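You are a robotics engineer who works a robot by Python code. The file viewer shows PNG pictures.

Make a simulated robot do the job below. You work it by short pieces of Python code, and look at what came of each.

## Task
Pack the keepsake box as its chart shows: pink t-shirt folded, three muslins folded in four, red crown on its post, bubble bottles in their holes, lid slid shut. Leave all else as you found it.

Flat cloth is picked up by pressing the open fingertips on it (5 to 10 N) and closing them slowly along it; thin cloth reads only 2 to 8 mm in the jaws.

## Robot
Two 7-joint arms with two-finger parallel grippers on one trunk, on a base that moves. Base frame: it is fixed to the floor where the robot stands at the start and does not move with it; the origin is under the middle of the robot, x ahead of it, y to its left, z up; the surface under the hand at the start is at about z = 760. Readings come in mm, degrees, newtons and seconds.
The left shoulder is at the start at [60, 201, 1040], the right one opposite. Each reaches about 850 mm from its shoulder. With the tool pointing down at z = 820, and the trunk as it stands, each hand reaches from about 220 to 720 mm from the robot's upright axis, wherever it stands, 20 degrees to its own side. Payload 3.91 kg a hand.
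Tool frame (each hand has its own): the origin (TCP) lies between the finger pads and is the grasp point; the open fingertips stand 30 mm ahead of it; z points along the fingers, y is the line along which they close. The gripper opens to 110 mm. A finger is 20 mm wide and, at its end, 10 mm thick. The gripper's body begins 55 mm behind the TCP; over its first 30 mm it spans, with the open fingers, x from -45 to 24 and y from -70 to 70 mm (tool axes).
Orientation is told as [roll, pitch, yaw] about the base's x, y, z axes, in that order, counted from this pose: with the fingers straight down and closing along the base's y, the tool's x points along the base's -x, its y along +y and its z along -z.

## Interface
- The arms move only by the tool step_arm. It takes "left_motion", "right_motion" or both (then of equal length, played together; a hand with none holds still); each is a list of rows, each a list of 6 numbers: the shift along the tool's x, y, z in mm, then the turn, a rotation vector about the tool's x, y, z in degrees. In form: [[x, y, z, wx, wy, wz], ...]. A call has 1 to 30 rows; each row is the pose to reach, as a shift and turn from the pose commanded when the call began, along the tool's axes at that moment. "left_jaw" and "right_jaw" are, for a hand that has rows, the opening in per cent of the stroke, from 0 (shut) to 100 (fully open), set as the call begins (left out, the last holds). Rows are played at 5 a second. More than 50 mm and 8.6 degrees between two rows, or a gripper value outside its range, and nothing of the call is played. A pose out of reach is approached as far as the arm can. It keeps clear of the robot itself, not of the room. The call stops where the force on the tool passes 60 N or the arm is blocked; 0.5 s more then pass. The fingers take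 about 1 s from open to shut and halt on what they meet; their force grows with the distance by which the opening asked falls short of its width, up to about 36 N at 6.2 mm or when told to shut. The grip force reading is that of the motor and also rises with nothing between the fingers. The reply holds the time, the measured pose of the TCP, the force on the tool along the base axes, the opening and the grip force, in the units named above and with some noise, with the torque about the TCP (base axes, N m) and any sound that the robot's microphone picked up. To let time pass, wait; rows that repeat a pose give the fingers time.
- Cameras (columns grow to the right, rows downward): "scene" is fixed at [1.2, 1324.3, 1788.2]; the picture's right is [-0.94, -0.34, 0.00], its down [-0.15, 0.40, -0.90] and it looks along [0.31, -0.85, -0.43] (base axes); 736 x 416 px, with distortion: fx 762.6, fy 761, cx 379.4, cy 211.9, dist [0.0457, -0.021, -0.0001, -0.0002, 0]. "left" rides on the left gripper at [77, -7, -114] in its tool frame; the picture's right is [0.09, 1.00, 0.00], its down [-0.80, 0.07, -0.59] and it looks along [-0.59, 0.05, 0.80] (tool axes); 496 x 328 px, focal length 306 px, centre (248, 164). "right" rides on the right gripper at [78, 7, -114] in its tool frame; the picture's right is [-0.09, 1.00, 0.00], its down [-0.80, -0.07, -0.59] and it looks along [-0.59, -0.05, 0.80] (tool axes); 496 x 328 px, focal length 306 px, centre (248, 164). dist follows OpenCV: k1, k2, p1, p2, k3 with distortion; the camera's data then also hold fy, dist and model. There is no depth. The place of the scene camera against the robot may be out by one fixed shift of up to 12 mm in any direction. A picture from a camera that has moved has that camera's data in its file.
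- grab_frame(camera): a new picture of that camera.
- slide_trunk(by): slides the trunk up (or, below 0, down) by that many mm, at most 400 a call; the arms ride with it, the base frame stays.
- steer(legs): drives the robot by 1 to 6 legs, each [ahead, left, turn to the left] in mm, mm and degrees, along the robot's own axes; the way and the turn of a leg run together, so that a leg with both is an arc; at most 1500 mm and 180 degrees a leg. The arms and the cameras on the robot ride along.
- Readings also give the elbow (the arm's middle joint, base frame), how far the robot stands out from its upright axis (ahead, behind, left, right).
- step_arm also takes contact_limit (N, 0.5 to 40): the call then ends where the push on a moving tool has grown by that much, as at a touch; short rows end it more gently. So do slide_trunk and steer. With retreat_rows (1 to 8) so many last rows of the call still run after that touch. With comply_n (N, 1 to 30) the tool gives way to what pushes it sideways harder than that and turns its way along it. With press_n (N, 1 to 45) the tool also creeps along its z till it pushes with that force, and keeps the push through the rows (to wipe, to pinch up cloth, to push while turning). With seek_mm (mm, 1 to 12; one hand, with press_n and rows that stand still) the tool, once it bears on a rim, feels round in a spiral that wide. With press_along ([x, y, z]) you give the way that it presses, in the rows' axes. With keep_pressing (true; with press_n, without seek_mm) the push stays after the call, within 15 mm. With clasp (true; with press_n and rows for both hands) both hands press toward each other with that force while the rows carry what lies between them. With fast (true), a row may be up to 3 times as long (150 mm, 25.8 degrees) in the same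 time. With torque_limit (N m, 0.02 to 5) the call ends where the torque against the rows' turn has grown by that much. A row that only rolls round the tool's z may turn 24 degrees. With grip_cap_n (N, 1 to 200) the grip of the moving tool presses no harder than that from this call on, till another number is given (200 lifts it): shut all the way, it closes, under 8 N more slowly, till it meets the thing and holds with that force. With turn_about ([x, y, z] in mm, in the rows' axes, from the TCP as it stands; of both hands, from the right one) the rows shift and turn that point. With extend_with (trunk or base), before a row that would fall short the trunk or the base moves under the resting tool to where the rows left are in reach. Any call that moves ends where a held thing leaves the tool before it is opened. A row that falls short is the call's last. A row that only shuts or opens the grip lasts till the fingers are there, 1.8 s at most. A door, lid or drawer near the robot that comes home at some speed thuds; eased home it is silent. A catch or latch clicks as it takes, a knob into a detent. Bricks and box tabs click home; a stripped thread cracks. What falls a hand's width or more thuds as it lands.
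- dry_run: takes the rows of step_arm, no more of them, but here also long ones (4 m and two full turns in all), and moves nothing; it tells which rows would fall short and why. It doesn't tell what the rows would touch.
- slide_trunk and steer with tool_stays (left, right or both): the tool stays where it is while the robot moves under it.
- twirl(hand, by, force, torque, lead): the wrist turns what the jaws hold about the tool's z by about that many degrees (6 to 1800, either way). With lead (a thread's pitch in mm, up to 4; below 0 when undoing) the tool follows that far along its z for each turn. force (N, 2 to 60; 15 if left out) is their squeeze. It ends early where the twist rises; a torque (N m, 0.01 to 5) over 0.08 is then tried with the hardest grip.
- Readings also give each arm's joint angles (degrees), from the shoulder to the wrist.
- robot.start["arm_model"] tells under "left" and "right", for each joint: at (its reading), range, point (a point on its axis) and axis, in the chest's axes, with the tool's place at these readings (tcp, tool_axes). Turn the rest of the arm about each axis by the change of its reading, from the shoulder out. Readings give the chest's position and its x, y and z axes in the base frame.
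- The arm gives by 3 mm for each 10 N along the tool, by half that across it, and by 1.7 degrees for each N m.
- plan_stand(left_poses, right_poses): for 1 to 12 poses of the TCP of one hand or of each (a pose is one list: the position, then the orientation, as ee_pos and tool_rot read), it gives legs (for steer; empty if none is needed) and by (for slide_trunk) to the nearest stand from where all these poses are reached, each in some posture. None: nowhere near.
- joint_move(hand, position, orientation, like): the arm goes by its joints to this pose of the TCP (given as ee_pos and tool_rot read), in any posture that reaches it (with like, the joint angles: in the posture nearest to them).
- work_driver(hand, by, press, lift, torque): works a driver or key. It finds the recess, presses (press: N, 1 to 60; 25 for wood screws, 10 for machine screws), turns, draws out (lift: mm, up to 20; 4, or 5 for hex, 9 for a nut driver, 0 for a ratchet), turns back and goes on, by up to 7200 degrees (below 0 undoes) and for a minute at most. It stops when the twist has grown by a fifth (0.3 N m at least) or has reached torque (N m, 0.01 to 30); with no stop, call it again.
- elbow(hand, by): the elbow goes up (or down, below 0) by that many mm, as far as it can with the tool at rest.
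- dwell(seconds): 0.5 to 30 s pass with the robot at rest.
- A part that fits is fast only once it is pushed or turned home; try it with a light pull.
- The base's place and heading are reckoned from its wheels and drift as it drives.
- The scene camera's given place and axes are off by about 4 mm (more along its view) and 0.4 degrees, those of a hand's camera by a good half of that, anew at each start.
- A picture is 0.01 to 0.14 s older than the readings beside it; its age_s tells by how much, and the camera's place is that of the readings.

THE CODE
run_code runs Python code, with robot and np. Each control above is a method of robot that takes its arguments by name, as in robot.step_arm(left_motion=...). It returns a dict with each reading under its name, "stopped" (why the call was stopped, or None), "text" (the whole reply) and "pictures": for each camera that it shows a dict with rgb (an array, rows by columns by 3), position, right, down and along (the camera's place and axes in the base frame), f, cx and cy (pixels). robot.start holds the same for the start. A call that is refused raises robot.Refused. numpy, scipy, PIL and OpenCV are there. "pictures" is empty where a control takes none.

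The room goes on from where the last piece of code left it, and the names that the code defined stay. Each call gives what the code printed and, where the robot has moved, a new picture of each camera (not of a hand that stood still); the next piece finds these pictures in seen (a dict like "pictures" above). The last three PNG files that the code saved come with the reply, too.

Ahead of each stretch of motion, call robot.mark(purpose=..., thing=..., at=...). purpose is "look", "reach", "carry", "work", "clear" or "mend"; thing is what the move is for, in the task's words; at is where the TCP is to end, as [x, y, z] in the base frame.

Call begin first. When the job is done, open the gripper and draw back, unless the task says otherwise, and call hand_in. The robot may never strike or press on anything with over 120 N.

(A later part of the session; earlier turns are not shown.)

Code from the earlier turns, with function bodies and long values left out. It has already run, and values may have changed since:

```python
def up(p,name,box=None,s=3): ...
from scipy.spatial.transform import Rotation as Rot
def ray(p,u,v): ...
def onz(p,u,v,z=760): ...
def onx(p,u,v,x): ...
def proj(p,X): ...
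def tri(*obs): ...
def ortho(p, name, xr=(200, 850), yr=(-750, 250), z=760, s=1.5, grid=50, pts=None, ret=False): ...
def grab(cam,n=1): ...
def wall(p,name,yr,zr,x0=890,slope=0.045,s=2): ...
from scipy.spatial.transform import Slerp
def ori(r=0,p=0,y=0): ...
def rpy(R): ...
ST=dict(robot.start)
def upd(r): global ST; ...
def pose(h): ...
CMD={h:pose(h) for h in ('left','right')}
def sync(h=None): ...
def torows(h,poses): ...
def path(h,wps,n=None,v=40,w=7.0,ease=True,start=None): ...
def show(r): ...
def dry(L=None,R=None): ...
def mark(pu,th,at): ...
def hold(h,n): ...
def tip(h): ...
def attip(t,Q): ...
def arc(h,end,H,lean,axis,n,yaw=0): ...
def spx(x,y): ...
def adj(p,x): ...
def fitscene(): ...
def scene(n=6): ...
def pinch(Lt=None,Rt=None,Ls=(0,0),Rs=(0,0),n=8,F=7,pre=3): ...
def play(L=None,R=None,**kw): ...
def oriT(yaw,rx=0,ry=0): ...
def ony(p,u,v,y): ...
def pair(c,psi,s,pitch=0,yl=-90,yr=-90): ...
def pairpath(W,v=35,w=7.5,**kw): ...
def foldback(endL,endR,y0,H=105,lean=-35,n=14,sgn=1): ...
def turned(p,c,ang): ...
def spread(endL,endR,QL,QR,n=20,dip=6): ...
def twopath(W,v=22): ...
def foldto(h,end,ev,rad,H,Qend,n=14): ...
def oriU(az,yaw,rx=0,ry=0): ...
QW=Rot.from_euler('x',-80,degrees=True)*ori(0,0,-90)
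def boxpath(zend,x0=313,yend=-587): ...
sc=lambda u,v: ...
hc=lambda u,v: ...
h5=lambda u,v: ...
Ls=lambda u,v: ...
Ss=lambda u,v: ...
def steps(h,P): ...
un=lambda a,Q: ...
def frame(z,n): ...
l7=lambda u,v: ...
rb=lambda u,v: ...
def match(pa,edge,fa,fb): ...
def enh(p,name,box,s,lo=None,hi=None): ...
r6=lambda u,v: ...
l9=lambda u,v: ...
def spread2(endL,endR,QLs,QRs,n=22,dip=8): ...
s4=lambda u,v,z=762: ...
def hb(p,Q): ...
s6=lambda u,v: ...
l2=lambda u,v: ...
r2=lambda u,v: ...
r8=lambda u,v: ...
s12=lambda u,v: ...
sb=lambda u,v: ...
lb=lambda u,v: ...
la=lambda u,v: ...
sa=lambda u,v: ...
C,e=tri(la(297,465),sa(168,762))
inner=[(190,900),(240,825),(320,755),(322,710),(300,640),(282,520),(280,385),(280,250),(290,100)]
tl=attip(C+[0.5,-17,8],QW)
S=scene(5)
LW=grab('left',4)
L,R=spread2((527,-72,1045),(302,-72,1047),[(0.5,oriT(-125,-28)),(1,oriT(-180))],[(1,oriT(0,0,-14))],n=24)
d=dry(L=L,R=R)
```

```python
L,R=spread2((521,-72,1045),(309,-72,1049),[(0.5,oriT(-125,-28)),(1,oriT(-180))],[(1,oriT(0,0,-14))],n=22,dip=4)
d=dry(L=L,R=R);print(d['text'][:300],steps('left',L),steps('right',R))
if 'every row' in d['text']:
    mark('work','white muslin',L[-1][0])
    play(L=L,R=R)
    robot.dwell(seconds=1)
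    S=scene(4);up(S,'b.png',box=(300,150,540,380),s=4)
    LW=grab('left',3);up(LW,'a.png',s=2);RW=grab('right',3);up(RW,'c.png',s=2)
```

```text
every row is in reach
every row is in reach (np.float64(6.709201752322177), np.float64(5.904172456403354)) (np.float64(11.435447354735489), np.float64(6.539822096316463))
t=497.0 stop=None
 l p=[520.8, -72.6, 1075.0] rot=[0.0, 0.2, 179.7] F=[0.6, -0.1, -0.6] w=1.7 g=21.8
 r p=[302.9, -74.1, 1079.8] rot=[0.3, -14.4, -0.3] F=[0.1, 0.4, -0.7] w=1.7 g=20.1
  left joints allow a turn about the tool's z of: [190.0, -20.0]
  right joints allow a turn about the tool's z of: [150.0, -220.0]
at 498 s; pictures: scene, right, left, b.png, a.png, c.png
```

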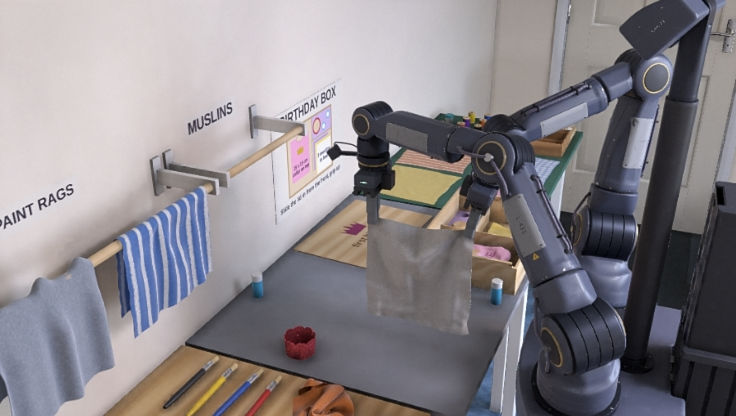

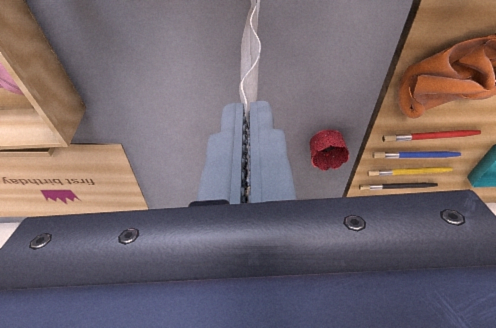

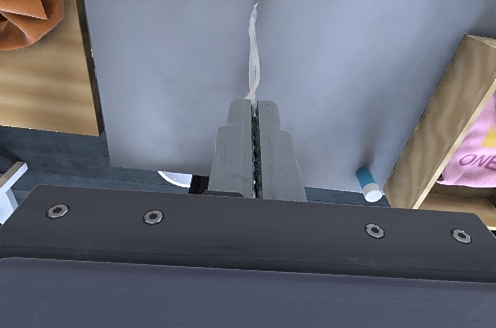

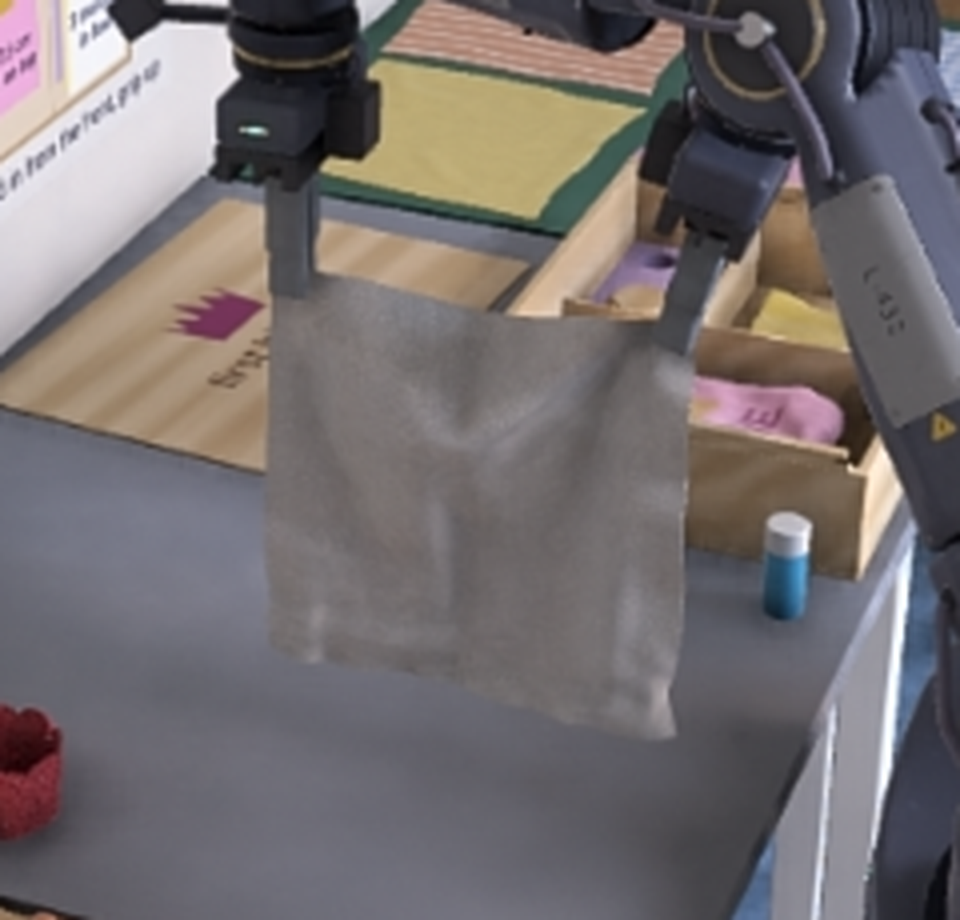

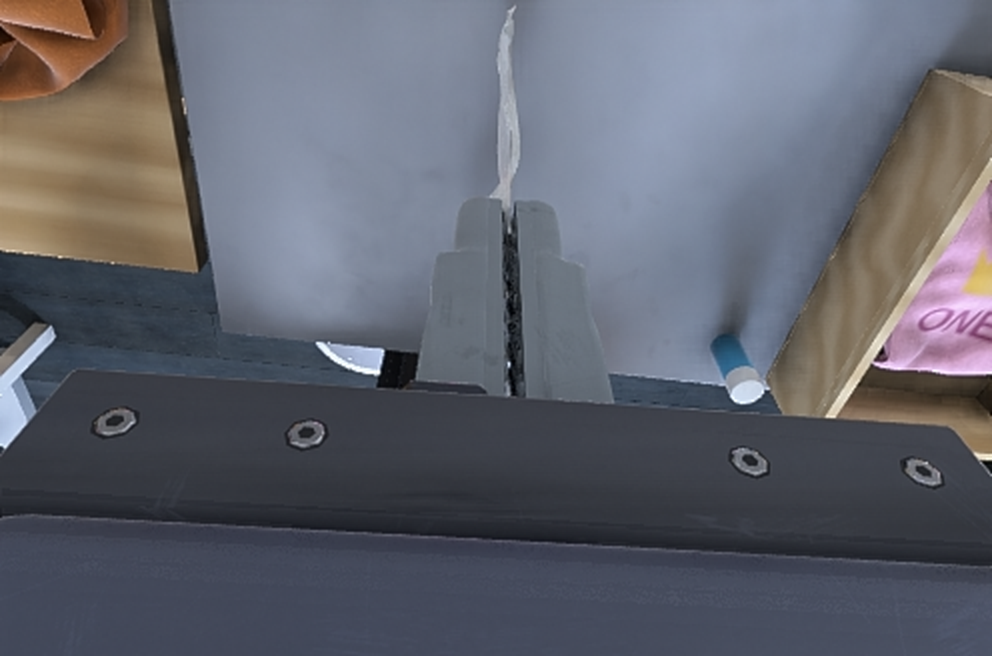

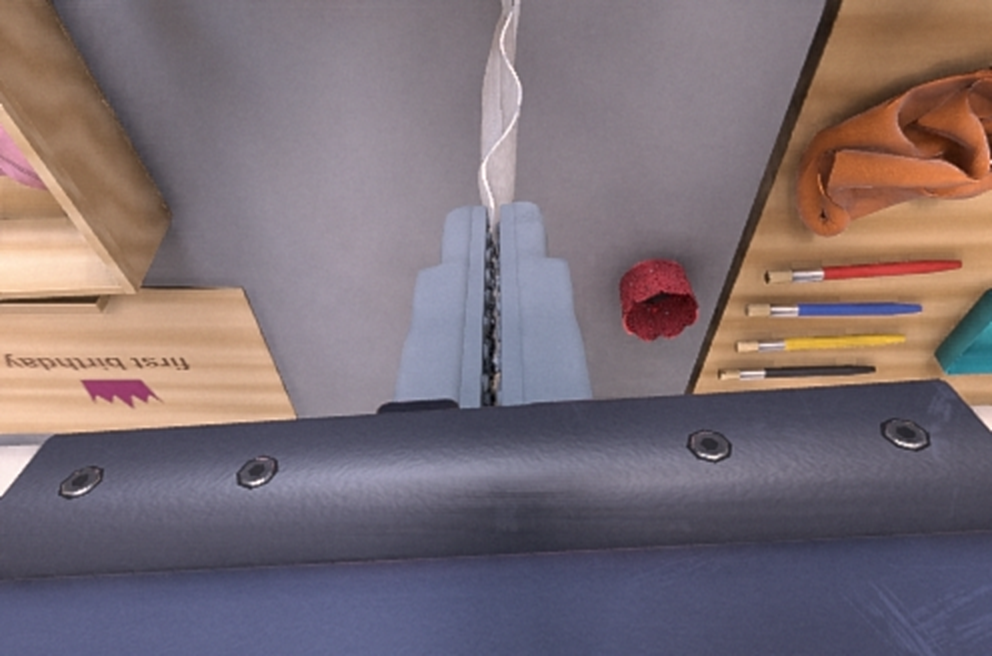

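```python
print(tip('left'),tip('right'))
S=scene(3); up(S,'s.png',(150,40,600,416),2)
```

```text
[ 521.  -72. 1045.] [ 310.2  -74.1 1050.7]
at 498 s; pictures: s.png
```

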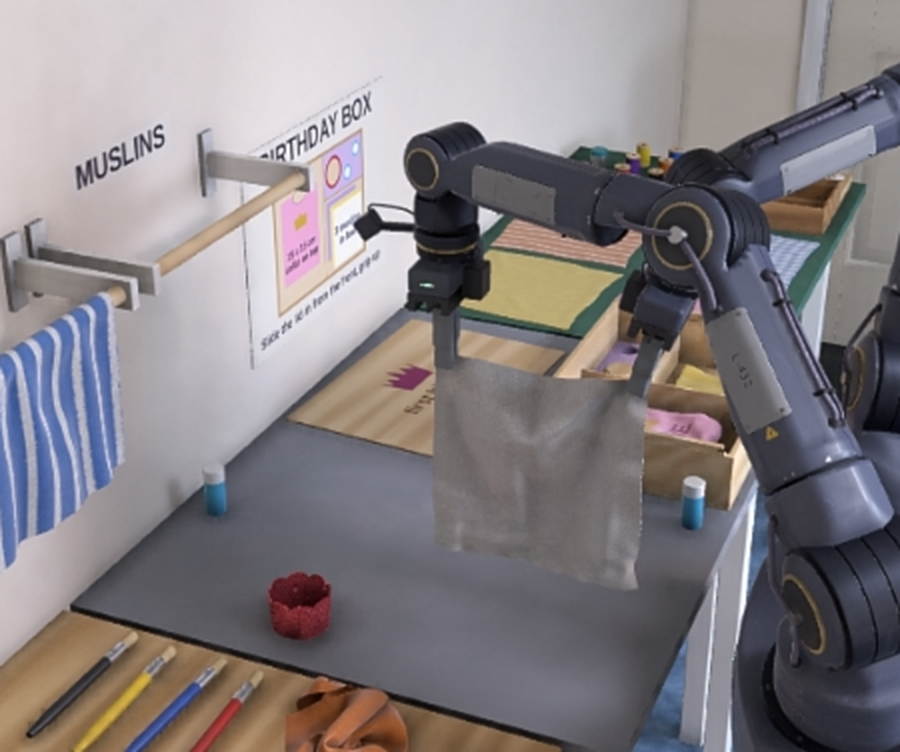

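```python
mark('work','white muslin',(524,112,904))
W=[((523,y,z),(306,y,z+3)) for y,z in ((-62,1003),(-26,968),(40,917),(112,874))]
L,R=twopath(W)
d=dry(L=L,R=R); print(d['text'][:300], len(L), steps('left',L), steps('right',R))
if 'every row' in d['text']:
    r=play(L=L,R=R)
    S=scene(3); up(S,'s.png',(250,100,600,416),3)
    PL=grab('left',2);PR=grab('right',2); up(PL,'l.png',(0,0,496,328),2); up(PR,'r.png',(0,0,496,328),2)
```

```text
every row is in reach
every row is in reach 13 (np.float64(21.72512854584659), np.float64(0.0)) (np.float64(21.99730495331899), np.float64(0.0))
t=503.8 stop=None
 l p=[523.9, 111.1, 904.0] rot=[0.2, 0.1, 179.8] F=[0.3, -0.1, -0.1] w=1.7 g=21.9
 r p=[298.7, 114.1, 904.7] rot=[0.1, -14.1, 0.0] F=[-0.1, 0.3, -0.7] w=1.7 g=20.4
  left joints allow a turn about the tool's z of: [170.0, 0.0]
  right joints allow a turn about the tool's z of: [10.0, -280.0]
at 504 s; pictures: scene, right, left, s.png, l.png, r.png
```

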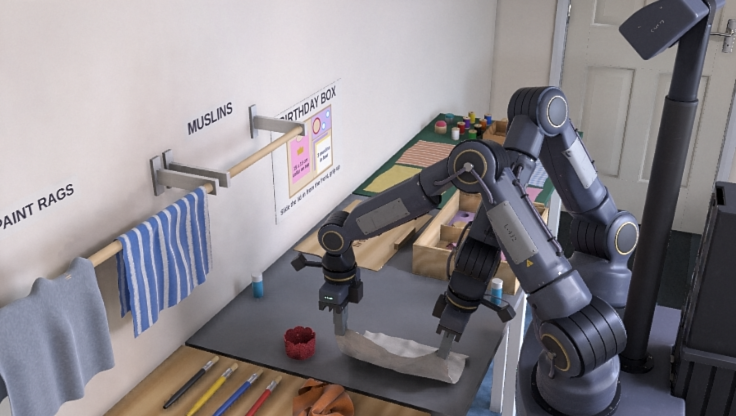

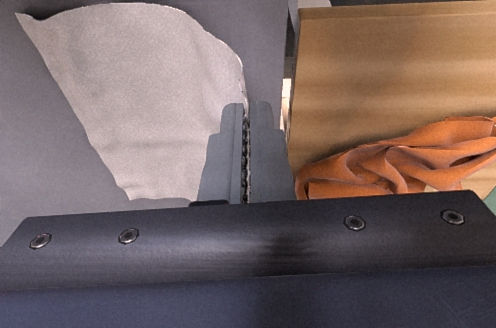

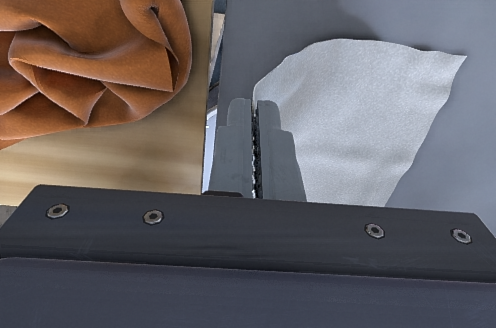

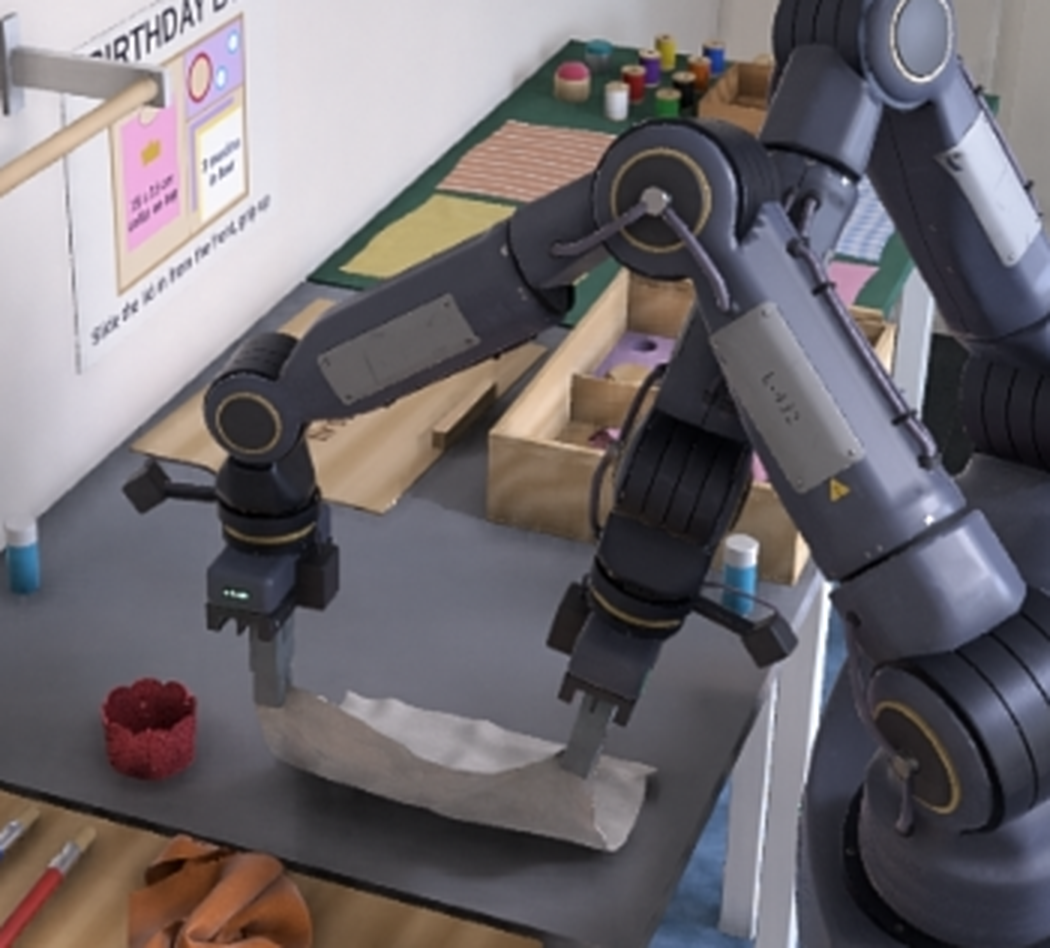

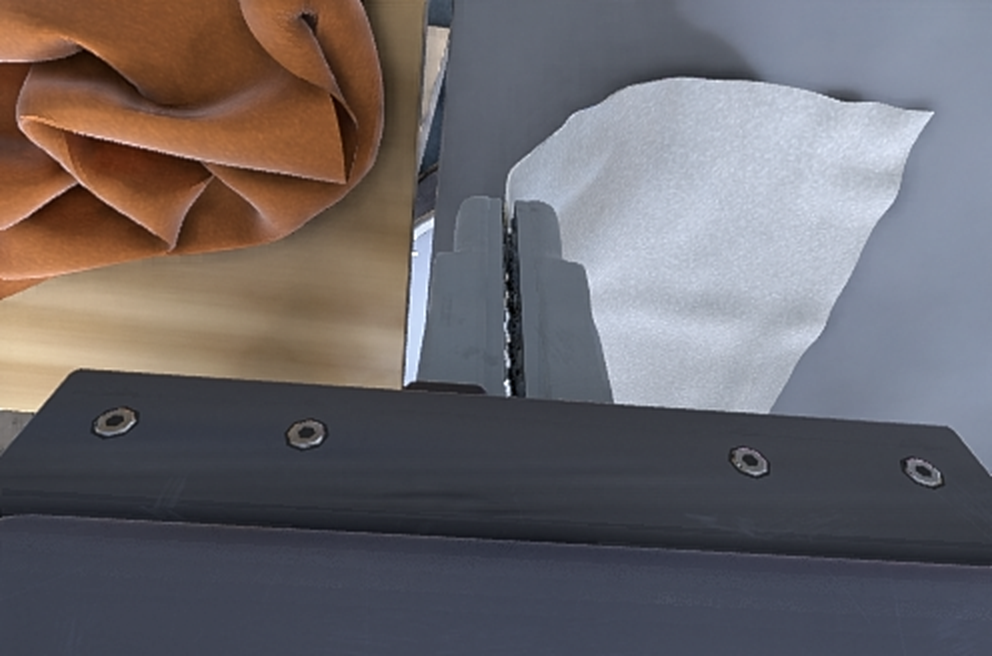

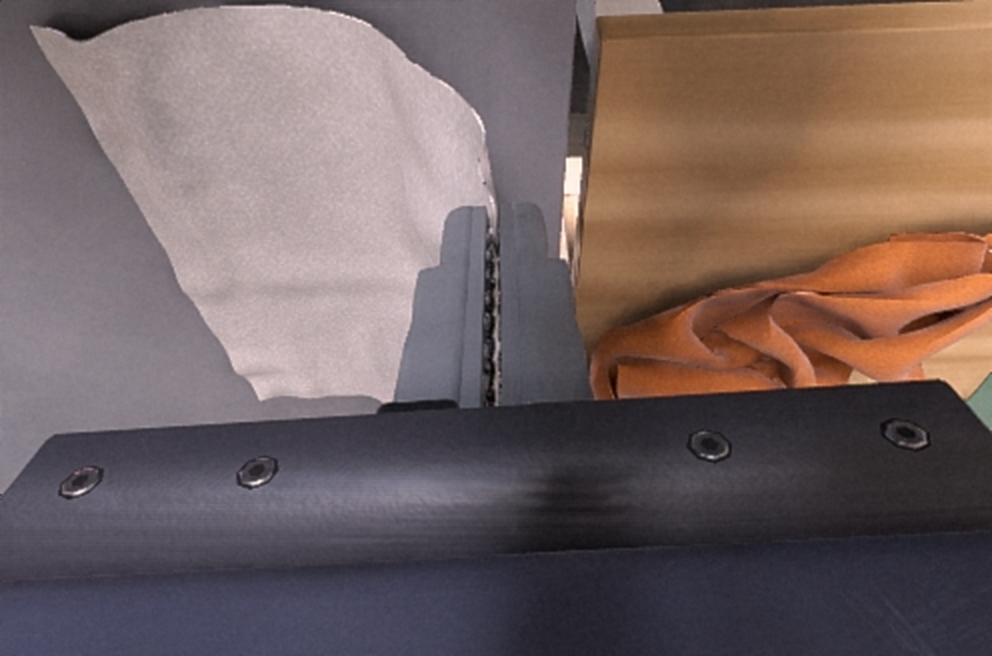

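```python
print('far corner',onz(PL,934/2,112/2,762), onz(PR,32/2,25/2,762))
print('near corner',onz(PR,260/2,400/2,762))
print('edge pts R',[onz(PR,u/2,v/2,762).round() for u,v in ((75,100),(135,205),(180,290),(230,365))])
print('edge pts L',[onz(PL,u/2,v/2,762).round() for u,v in ((895,200),(825,325),(770,410))])
print('scene', onz(S,250+348/3,100+691/3,762), onz(S,250+657/3,100+768/3,762))
print(tri((PL,934/2,112/2),(S,250+657/3,100+768/3)), tri((PR,32/2,25/2),(S,250+348/3,100+691/3)))
ortho(PL,'ol.png',(240,580),(-100,160),762,3,20); ortho(PR,'or.png',(240,580),(-100,160),762,3,20)
```

```text
far corner [538.3 -69.2 762. ] [283.3 -54.9 762. ]
near corner [537.8 -68.7 762. ]
edge pts R [array([313., -58., 762.]), array([367., -62., 762.]), array([426., -70., 762.]), array([496., -72., 762.])]
edge pts L [array([499., -71., 762.]), array([429., -68., 762.]), array([367., -61., 762.])]
scene [533.6 -63.6 762. ] [282.7 -47.7 762. ]
(array([ 404.1, -367.2,  452.5]), [75.7, 75.7]) (array([399.1, -34. , 779.1]), [118.7, 118.7])
at 504 s; pictures: ol.png, or.png
```

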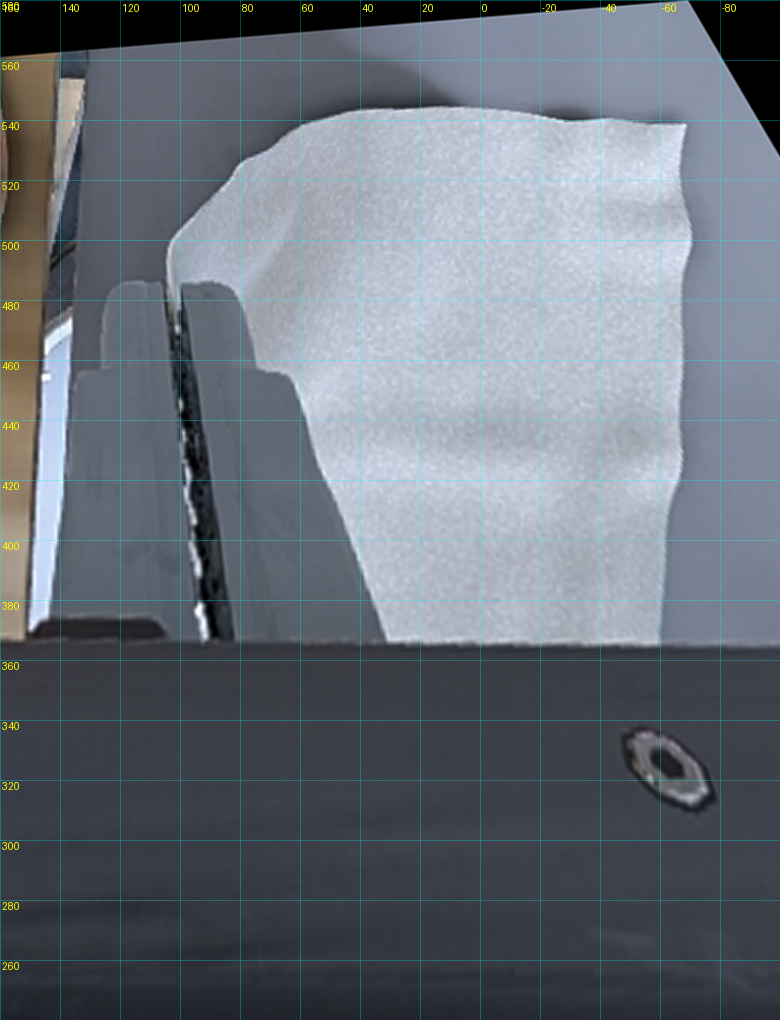

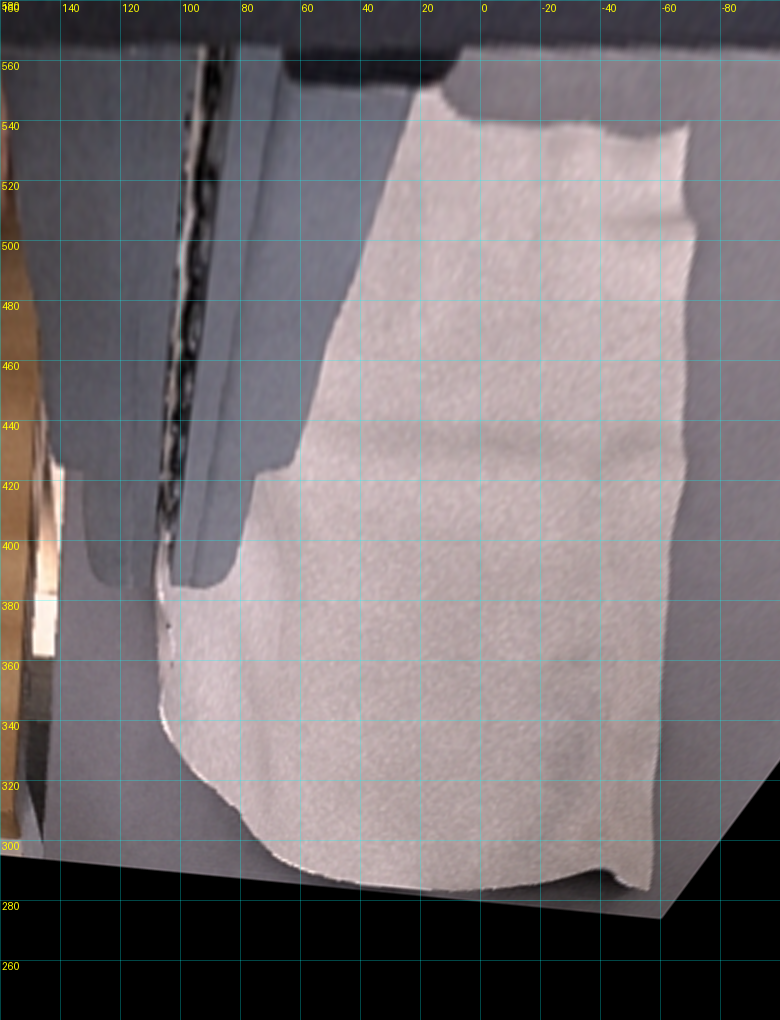

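```python
ev=(0.055,0.998)
eL=(526,-34,774); eR=(304,-15,775)
L=foldto('left',eL,ev,96,90,oriT(-178,33),n=14); R=foldto('right',eR,ev,96,90,oriT(-2,33,-12),n=14)
d=dry(L=L,R=R); print(d['text'][:600], steps('left',L), steps('right',R))
for (p,Q),(p2,Q2) in zip(L,R): print((p+Q.apply([0,0,30])).round(),(p2+Q2.apply([0,0,30])).round())
print(hb(*L[-1])[:,2].min(), hb(*R[-1])[:,2].min(), hb(*R[-1]).min(0), hb(*R[-1]).max(0))
```

```text
left hand would fall short: row 8, 9, 10 (row 8: the arm would meet the other arm; short by 10.0 mm and 2.0 degrees; another posture of the arm reaches the last pose; with extend_with the robot looks for a place from which the rows are in reach)
left hand would fall short: row 8, 9, 10 (row 8: the arm would meet the other arm; short by 10.0 mm and 2.0 degrees; another posture of the arm reaches the last pose; with extend_with the robot looks for a place from which the rows are in reach) (np.float64(17.283224121262947), np.float64(3.024564221221011)) (np.float64(16.224188770172074), np.float64(2.839233034780103))
[523. 104. 871.] [306. 108. 871.]
[523.  89. 864.] [306.  96. 862.]
[523.  74. 857.] [306.  84. 853.]
[524.  60. 853.] [306.  71. 852.]
[525.  47. 852.] [306.  59. 852.]
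[525.  34. 851.] [306.  46. 850.]
[526.  20. 847.] [305.  34. 845.]
[526.   7. 840.] [305.  22. 839.]
[526.  -5. 833.] [305.  12. 831.]
[526. -14. 823.] [305.   3. 821.]
[526. -23. 813.] [304.  -5. 812.]
[526. -28. 798.] [304.  -9. 797.]
[526. -32. 782.] [304. -13. 782.]
[526. -34. 774.] [304. -15. 775.]
806.3301471119273 802.4117603628223 [ 179.2 -154.   802.4] [338.9  -1.9 940.2]
at 504 s; pictures: scene
```

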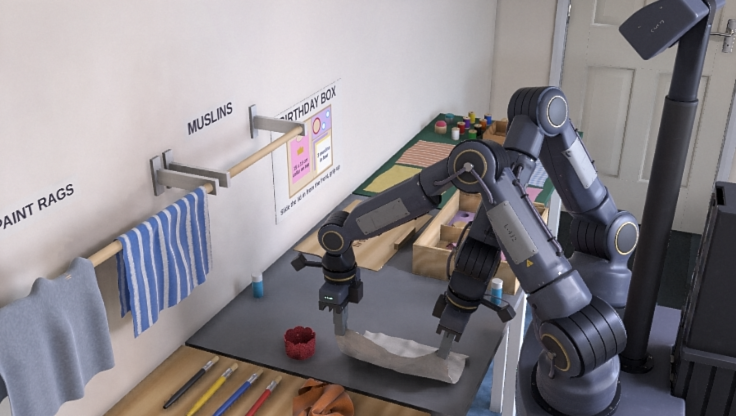

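```python
print(ST['left_elbow'],ST['right_elbow'])
def tryf(QL,QR):
    L=foldto('left',eL,ev,96,90,QL,n=14); R=foldto('right',eR,ev,96,90,QR,n=14)
    d=dry(L=L,R=R); return L,R,'every row' in d['text']
for a,b,c,e in ((28,33,-14,0),(25,33,-16,0),(33,33,-18,0),(30,33,-14,8),(20,33,-14,0)):
    print(a,b,c,e); tryf(oriT(-178,a,e),oriT(-2,b,c))
```

```text
[281.0, 92.0, 1272.0] [213.0, -96.0, 1323.0]
28 33 -14 0
left hand would fall short: row 8, 9 (row 8: the arm would meet the other arm; short by 4.0 mm and 1.0 degrees; another posture of the arm reaches the last pose; with extend_with the robot looks for a place from which the rows are in reach)
25 33 -16 0
right hand would fall short: row 14 (row 14: the arm would meet the robot's body; short by 9.0 mm and 1.0 degrees; the last pose is in reach with the trunk moved by -50.0 mm; with extend_with the robot looks for a place from which the rows are in reach)
33 33 -18 0
right hand would fall short: row 13, 14 (row 13: the arm would meet the robot's body; short by 7.0 mm and 1.0 degrees; the last pose is in reach with the trunk moved by -50.0 mm; with extend_with the robot looks for a place from which the rows are in reach)
30 33 -14 8
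left hand would fall short: row 9, 10 (row 9: the arm would meet the other arm; short by 15.0 mm and 3.0 degrees; no clear posture reaches the last pose from here; it does with the base 100.0 mm ahead and 0.0 to the left; it does with the tool turned by [10.0, -9.0, -7.0] degrees about the base axes; with extend_with the robot looks for a place from which the rows are in reach)
20 33 -14 0
left hand would fall short: row 10 (row 10: the arm would meet the other arm; short by 16.0 mm and 2.0 degrees; no clear posture reaches the last pose from here; it does with the base 71.0 mm ahead and 71.0 to the left; it does with the tool turned by [15.0, 0.0, 0.0] degrees about the base axes; with extend_with the robot looks for a place from which the rows are in reach)
at 504 s; pictures: scene
```

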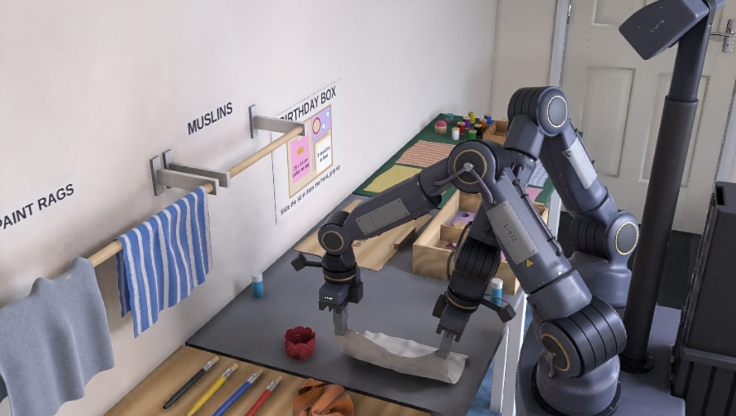

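```python
def reor(h,P,Qend,f):
    sl=Slerp([0,1],Rot.concatenate([CMD[h][1],Qend]));n=len(P)
    return [attip(p+Q.apply([0,0,30]),sl(np.clip(f((i+1)/n),0,1))) for i,(p,Q) in enumerate(P)]
L0=foldto('left',eL,ev,96,90,oriT(-178,33),n=14); R0=foldto('right',eR,ev,96,90,oriT(-2,33,-12),n=14)
for nm,(QL,fl,QR,fr) in {'a':(oriT(-178,33),lambda s:s,oriT(-2,33,-13),lambda s:np.sin(s*np.pi/2)),
  'b':(oriT(-178,33),lambda s:s**1.4,oriT(-2,33,-13),lambda s:np.sin(s*np.pi/2)),
  'c':(oriT(-178,33,-5),lambda s:s,oriT(-2,33,-13),lambda s:np.sin(s*np.pi/2))}.items():
    L=reor('left',L0,QL,fl);R=reor('right',R0,QR,fr);print(nm);d=dry(L=L,R=R)
```

```text
Traceback (most recent call last):
  File "code182", line 5, in <module>
    for nm,(QL,fl,QR,fr) in {'a':(oriT(-178,33),lambda s:s,oriT(-2,33,-13),lambda s:np.sin(s*np.pi/2)),
                                  ~~~~^^^^^^^^^
  File "code23", line 2, in oriT
    def oriT(yaw,rx=0,ry=0): return Rot.from_euler('xy',[rx,ry],degrees=True)*ori(0,0,yaw)
                                                                              ~~~^^^^^^^^^
  File "code4", line 6, in ori
    def ori(r=0,p=0,y=0): return Rot.from_euler('xyz',[r,p,y],degrees=True)*R0
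                                 ~~~~~~~~~~~~~~~~~~~~~~~~~~~~~~~~~~~~~~~~~~^~~
TypeError: Argument 'other' has incorrect type (expected scipy.spatial.transform._rotation.Rotation, got list)
at 504 s; pictures: none, as the robot has not moved
```

```python
Rf=R0; Lf=L0
R0=Rot.from_matrix(np.diag([-1.,1,-1]))
print(rpy(CMD['right'][1]),(oriT(0,0,-14).inv()*CMD['right'][1]).magnitude())
import types
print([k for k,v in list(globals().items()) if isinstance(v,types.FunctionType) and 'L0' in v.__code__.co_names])
for nm,(QL,fl,QR,fr) in {'a':(oriT(-178,33),lambda s:s,oriT(-2,33,-13),lambda s:np.sin(s*np.pi/2)),
  'b':(oriT(-178,33),lambda s:s**1.4,oriT(-2,33,-13),lambda s:np.sin(s*np.pi/2)),
  'c':(oriT(-178,33,-5),lambda s:s,oriT(-2,33,-13),lambda s:np.sin(s*np.pi/2))}.items():
    L=reor('left',Lf,QL,fl);R=reor('right',Rf,QR,fr);print(nm);d=dry(L=L,R=R)
```

```text
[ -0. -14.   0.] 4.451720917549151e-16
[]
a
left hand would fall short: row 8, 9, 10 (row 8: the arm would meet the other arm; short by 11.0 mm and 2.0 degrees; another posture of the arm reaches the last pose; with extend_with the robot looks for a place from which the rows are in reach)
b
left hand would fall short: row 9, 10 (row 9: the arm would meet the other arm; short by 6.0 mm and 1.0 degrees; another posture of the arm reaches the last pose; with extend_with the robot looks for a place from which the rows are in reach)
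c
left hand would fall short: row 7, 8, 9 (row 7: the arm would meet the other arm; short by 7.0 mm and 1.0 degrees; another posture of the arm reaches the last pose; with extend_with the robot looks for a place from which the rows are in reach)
at 504 s; pictures: scene
```

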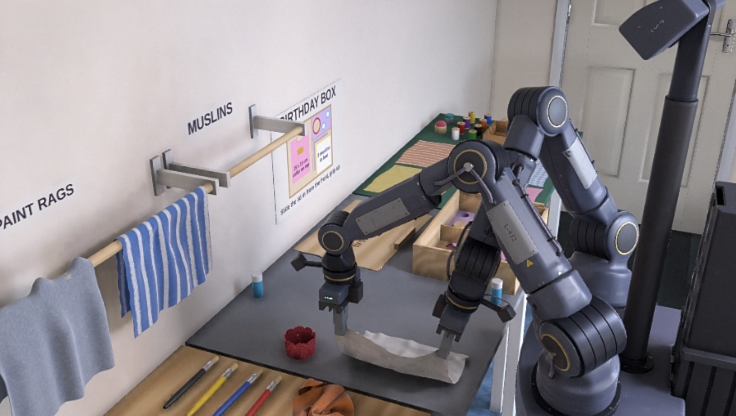

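```python
mark('work','white muslin',tuple(Lf[-1][0].round()))
L=Lf; R=reor('right',Rf,oriT(-2,33,-12),lambda s:np.sin(s*np.pi/2))
d=dry(R=R)
r=play(L=L,R=R)
S=scene(3); up(S,'s.png',(250,200,550,416),3)
PL=grab('left',2);PR=grab('right',2)
ortho(PL,'ol.png',(240,580),(-100,160),764,3,20); ortho(PR,'or.png',(240,580),(-100,160),764,3,20)
```

```text
every row is in reach
t=507.5 stop=None
 l p=[526.8, 0.7, 870.8] rot=[-17.1, 0.7, -179.3] F=[0.4, -0.6, 0.0] w=1.7 g=21.5
 r p=[298.8, 8.7, 865.1] rot=[25.9, -11.8, -1.5] F=[-0.2, 0.2, -0.6] w=1.7 g=20.2
  left hand out of reach, approached as far as the arm can: row 8 (row 8: the arm would meet the other arm; short by 4.0 mm and 1.0 degrees)
  left joints allow a turn about the tool's z of: [190.0, -110.0]
  right joints allow a turn about the tool's z of: [60.0, -360.0]
at 508 s; pictures: scene, right, left, s.png, ol.png, or.png
```

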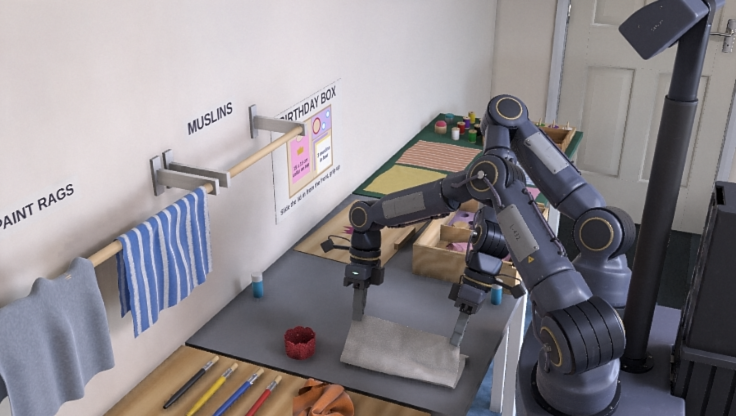

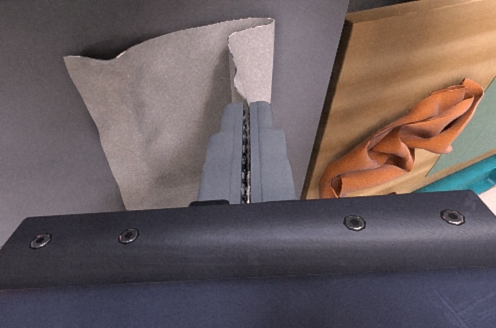

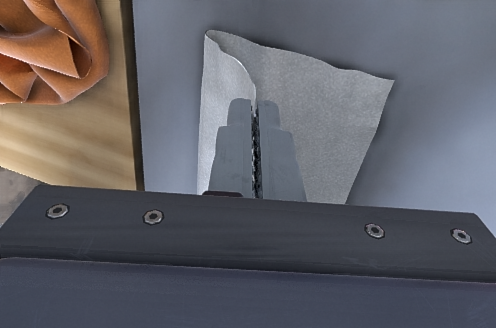

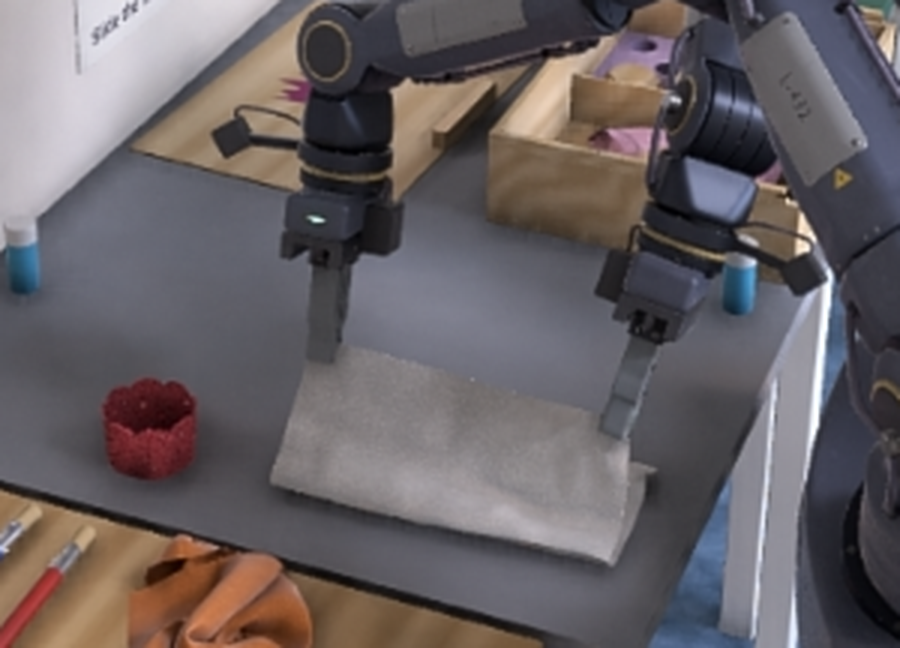

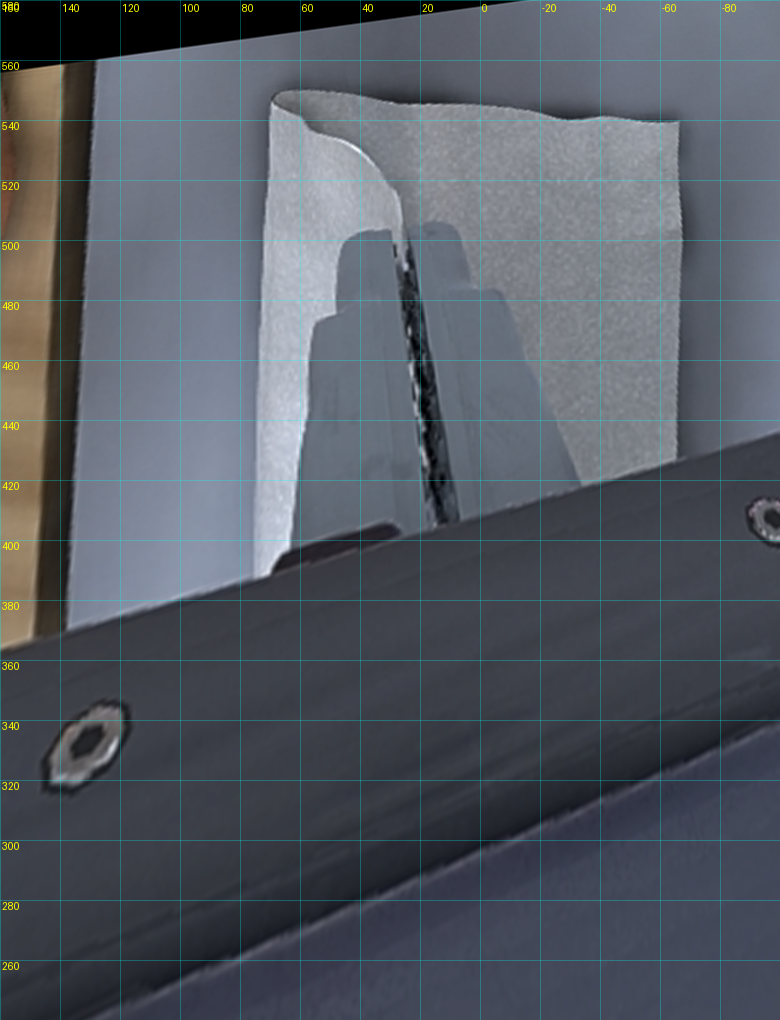

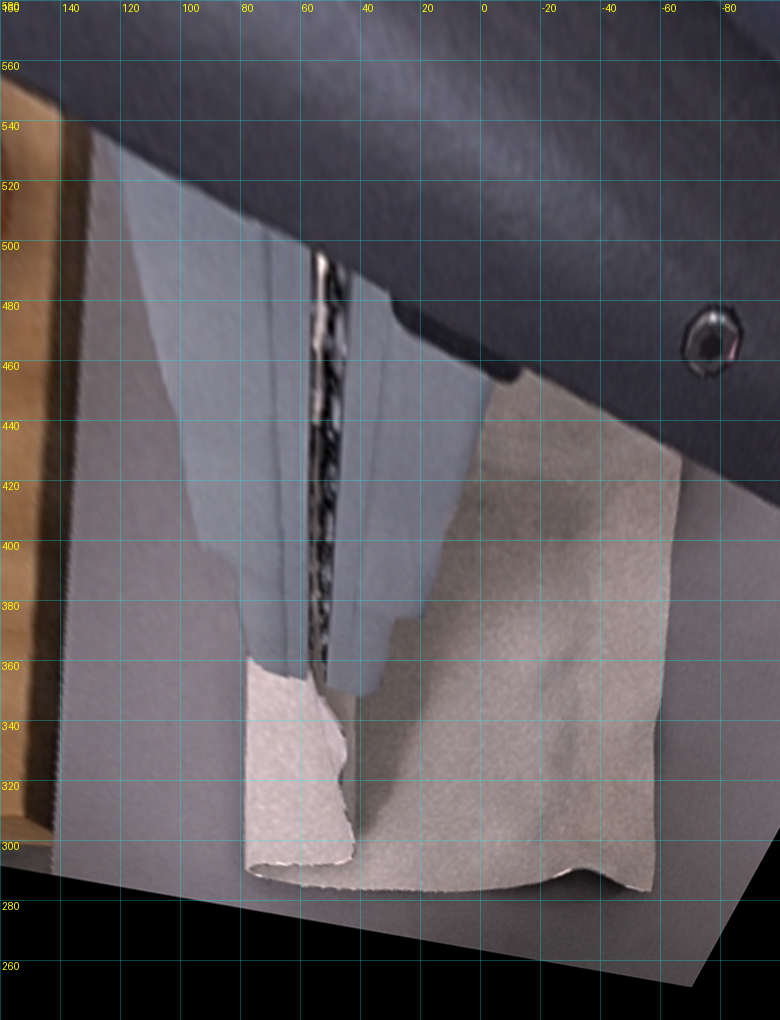

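```python
print(CMD['left'][0],rpy(CMD['left'][1]),pose('left')[0],CMD['right'][0],rpy(CMD['right'][1]))
sync('left');sync('right')
print(tip('left'),tip('right'),ST['left_elbow'],ST['right_elbow'])
tl=[(p+Q.apply([0,0,30])) for p,Q in Lf[8:]];tr=[(p+Q.apply([0,0,30])) for p,Q in Rf[8:]]
def mk(h,T,Qe):
    sl=Slerp([0,1],Rot.concatenate([CMD[h][1],Qe]))
    return path(h,[attip(t,sl((i+1)/len(T))) for i,t in enumerate(T)],n=8)
L=mk('left',tl,oriT(-178,33));R=mk('right',tr,oriT(-2,33,-12))
d=dry(L=L,R=R)
```

```text
[526.8   0.7 870.8] [ -17.1    0.7 -179.3] [526.8   0.7 870.8] [298.8   8.7 865.1] [ 25.9 -11.8  -1.5]
[527.    9.5 842.1] [304.7  21.7 838.7] [266.0, -14.0, 1199.0] [317.0, -332.0, 1216.0]
every row is in reach
at 508 s; pictures: scene
```

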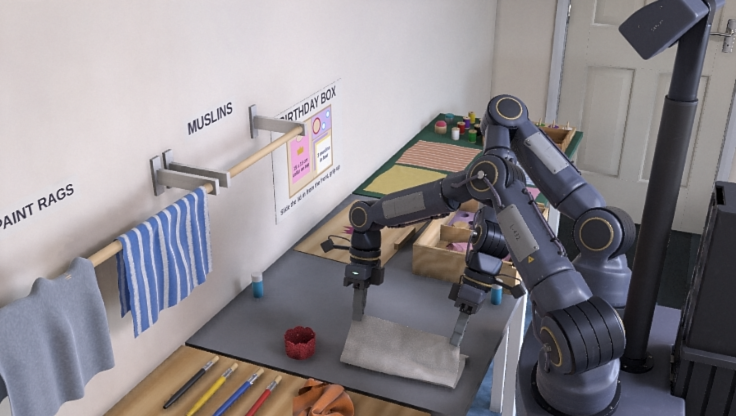

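```python
tl2=[t+np.array([0,-11*(i+1)/6,0]) for i,t in enumerate(tl)];tr2=[t+np.array([0,-11*(i+1)/6,0]) for i,t in enumerate(tr)]
L=mk('left',tl2,oriT(-178,33));R=mk('right',tr2,oriT(-2,33,-12))
d=dry(L=L,R=R)
if 'every row' in d['text']:
    mark('work','white muslin',tuple(L[-1][0].round()))
    r=play(L=L,R=R)
    S=scene(3); up(S,'s.png',(250,200,550,416),3)
    PL=grab('left',2);PR=grab('right',2)
    ortho(PL,'ol.png',(440,580),(-100,100),764,4,20); ortho(PR,'or.png',(240,400),(-100,100),764,4,20)
```

```text
every row is in reach
t=509.7 stop=None
 l p=[525.8, -60.9, 798.9] rot=[-33.1, 1.2, -178.2] F=[1.0, -0.4, -0.2] w=1.7 g=22.2
 r p=[299.2, -41.5, 799.9] rot=[33.4, -10.9, -1.7] F=[-0.3, 0.2, -0.6] w=1.7 g=20.5
  left joints allow a turn about the tool's z of: [200.0, -80.0]
  right joints allow a turn about the tool's z of: [100.0, -330.0]
at 510 s; pictures: scene, right, left, s.png, ol.png, or.png
```

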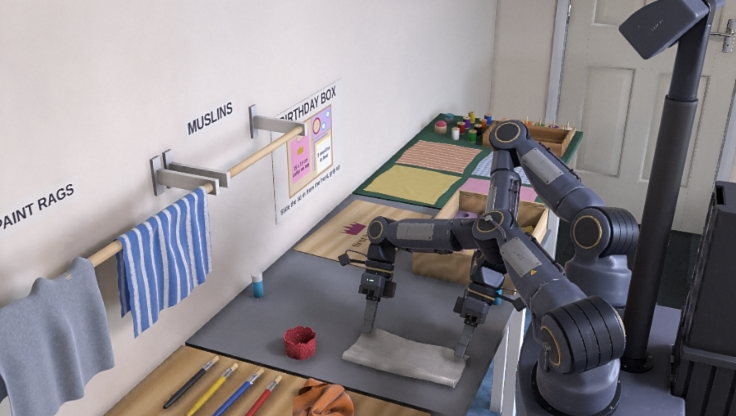

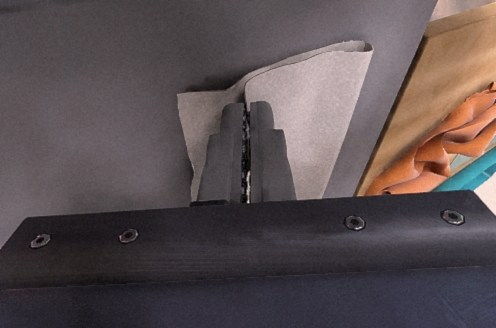

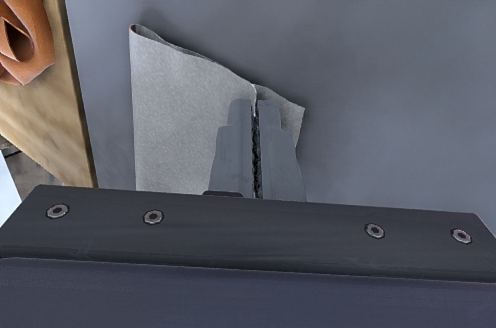

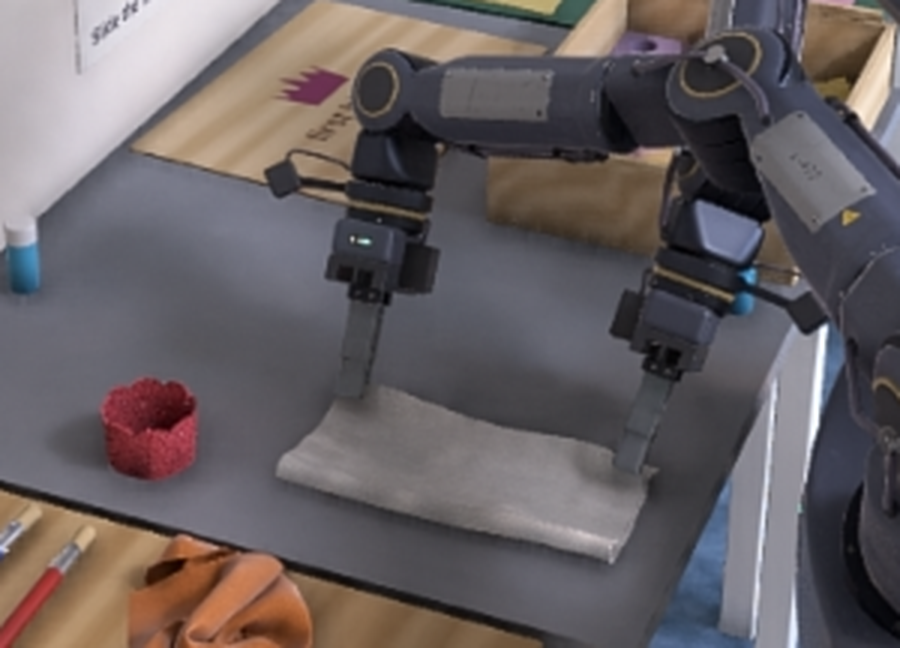

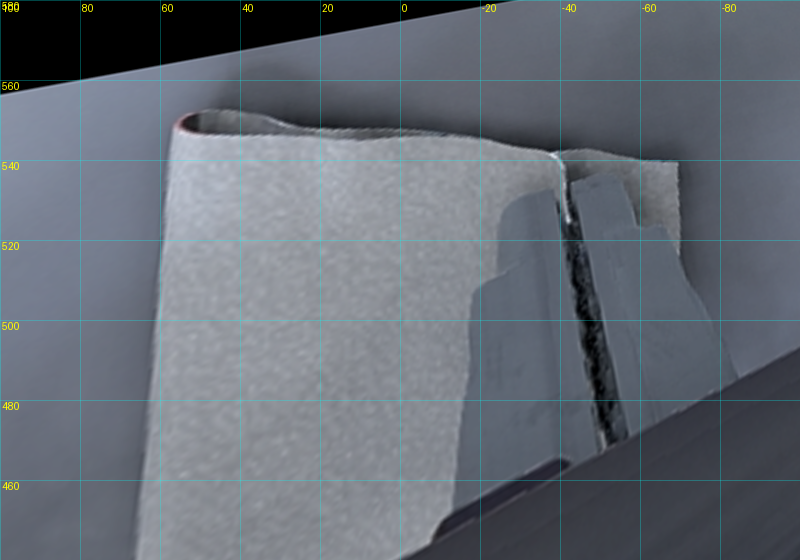

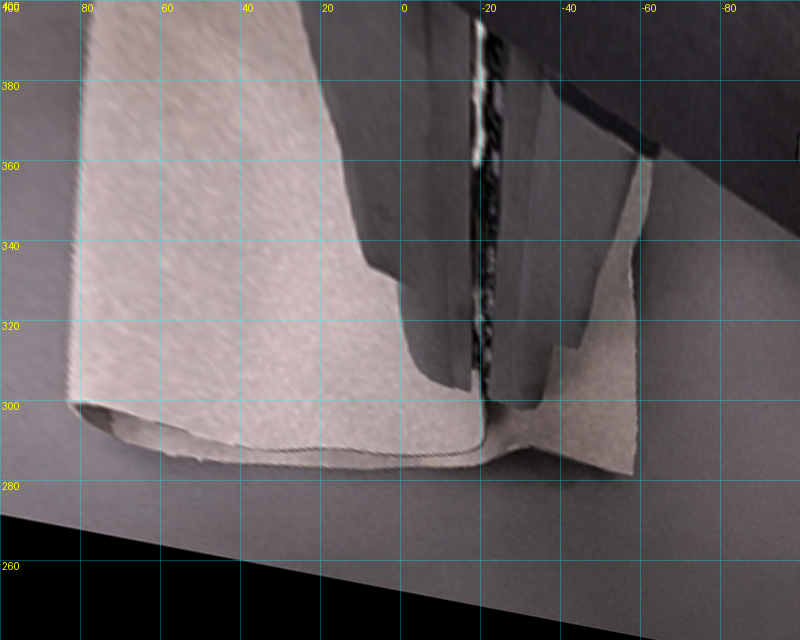

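```python
up(PL,'l.png',(110,10,330,130),5); up(PR,'r.png',(160,20,400,130),5); up(S,'s.png',(335,320,475,395),8)
print(PL['position'],PR['position'],tip('left'),tip('right'))
```

```text
[ 602.9 -114.9  899.4] [201.8 -97.  882.4] [526. -45. 774.] [304. -26. 775.]
at 510 s; pictures: l.png, r.png, s.png
```

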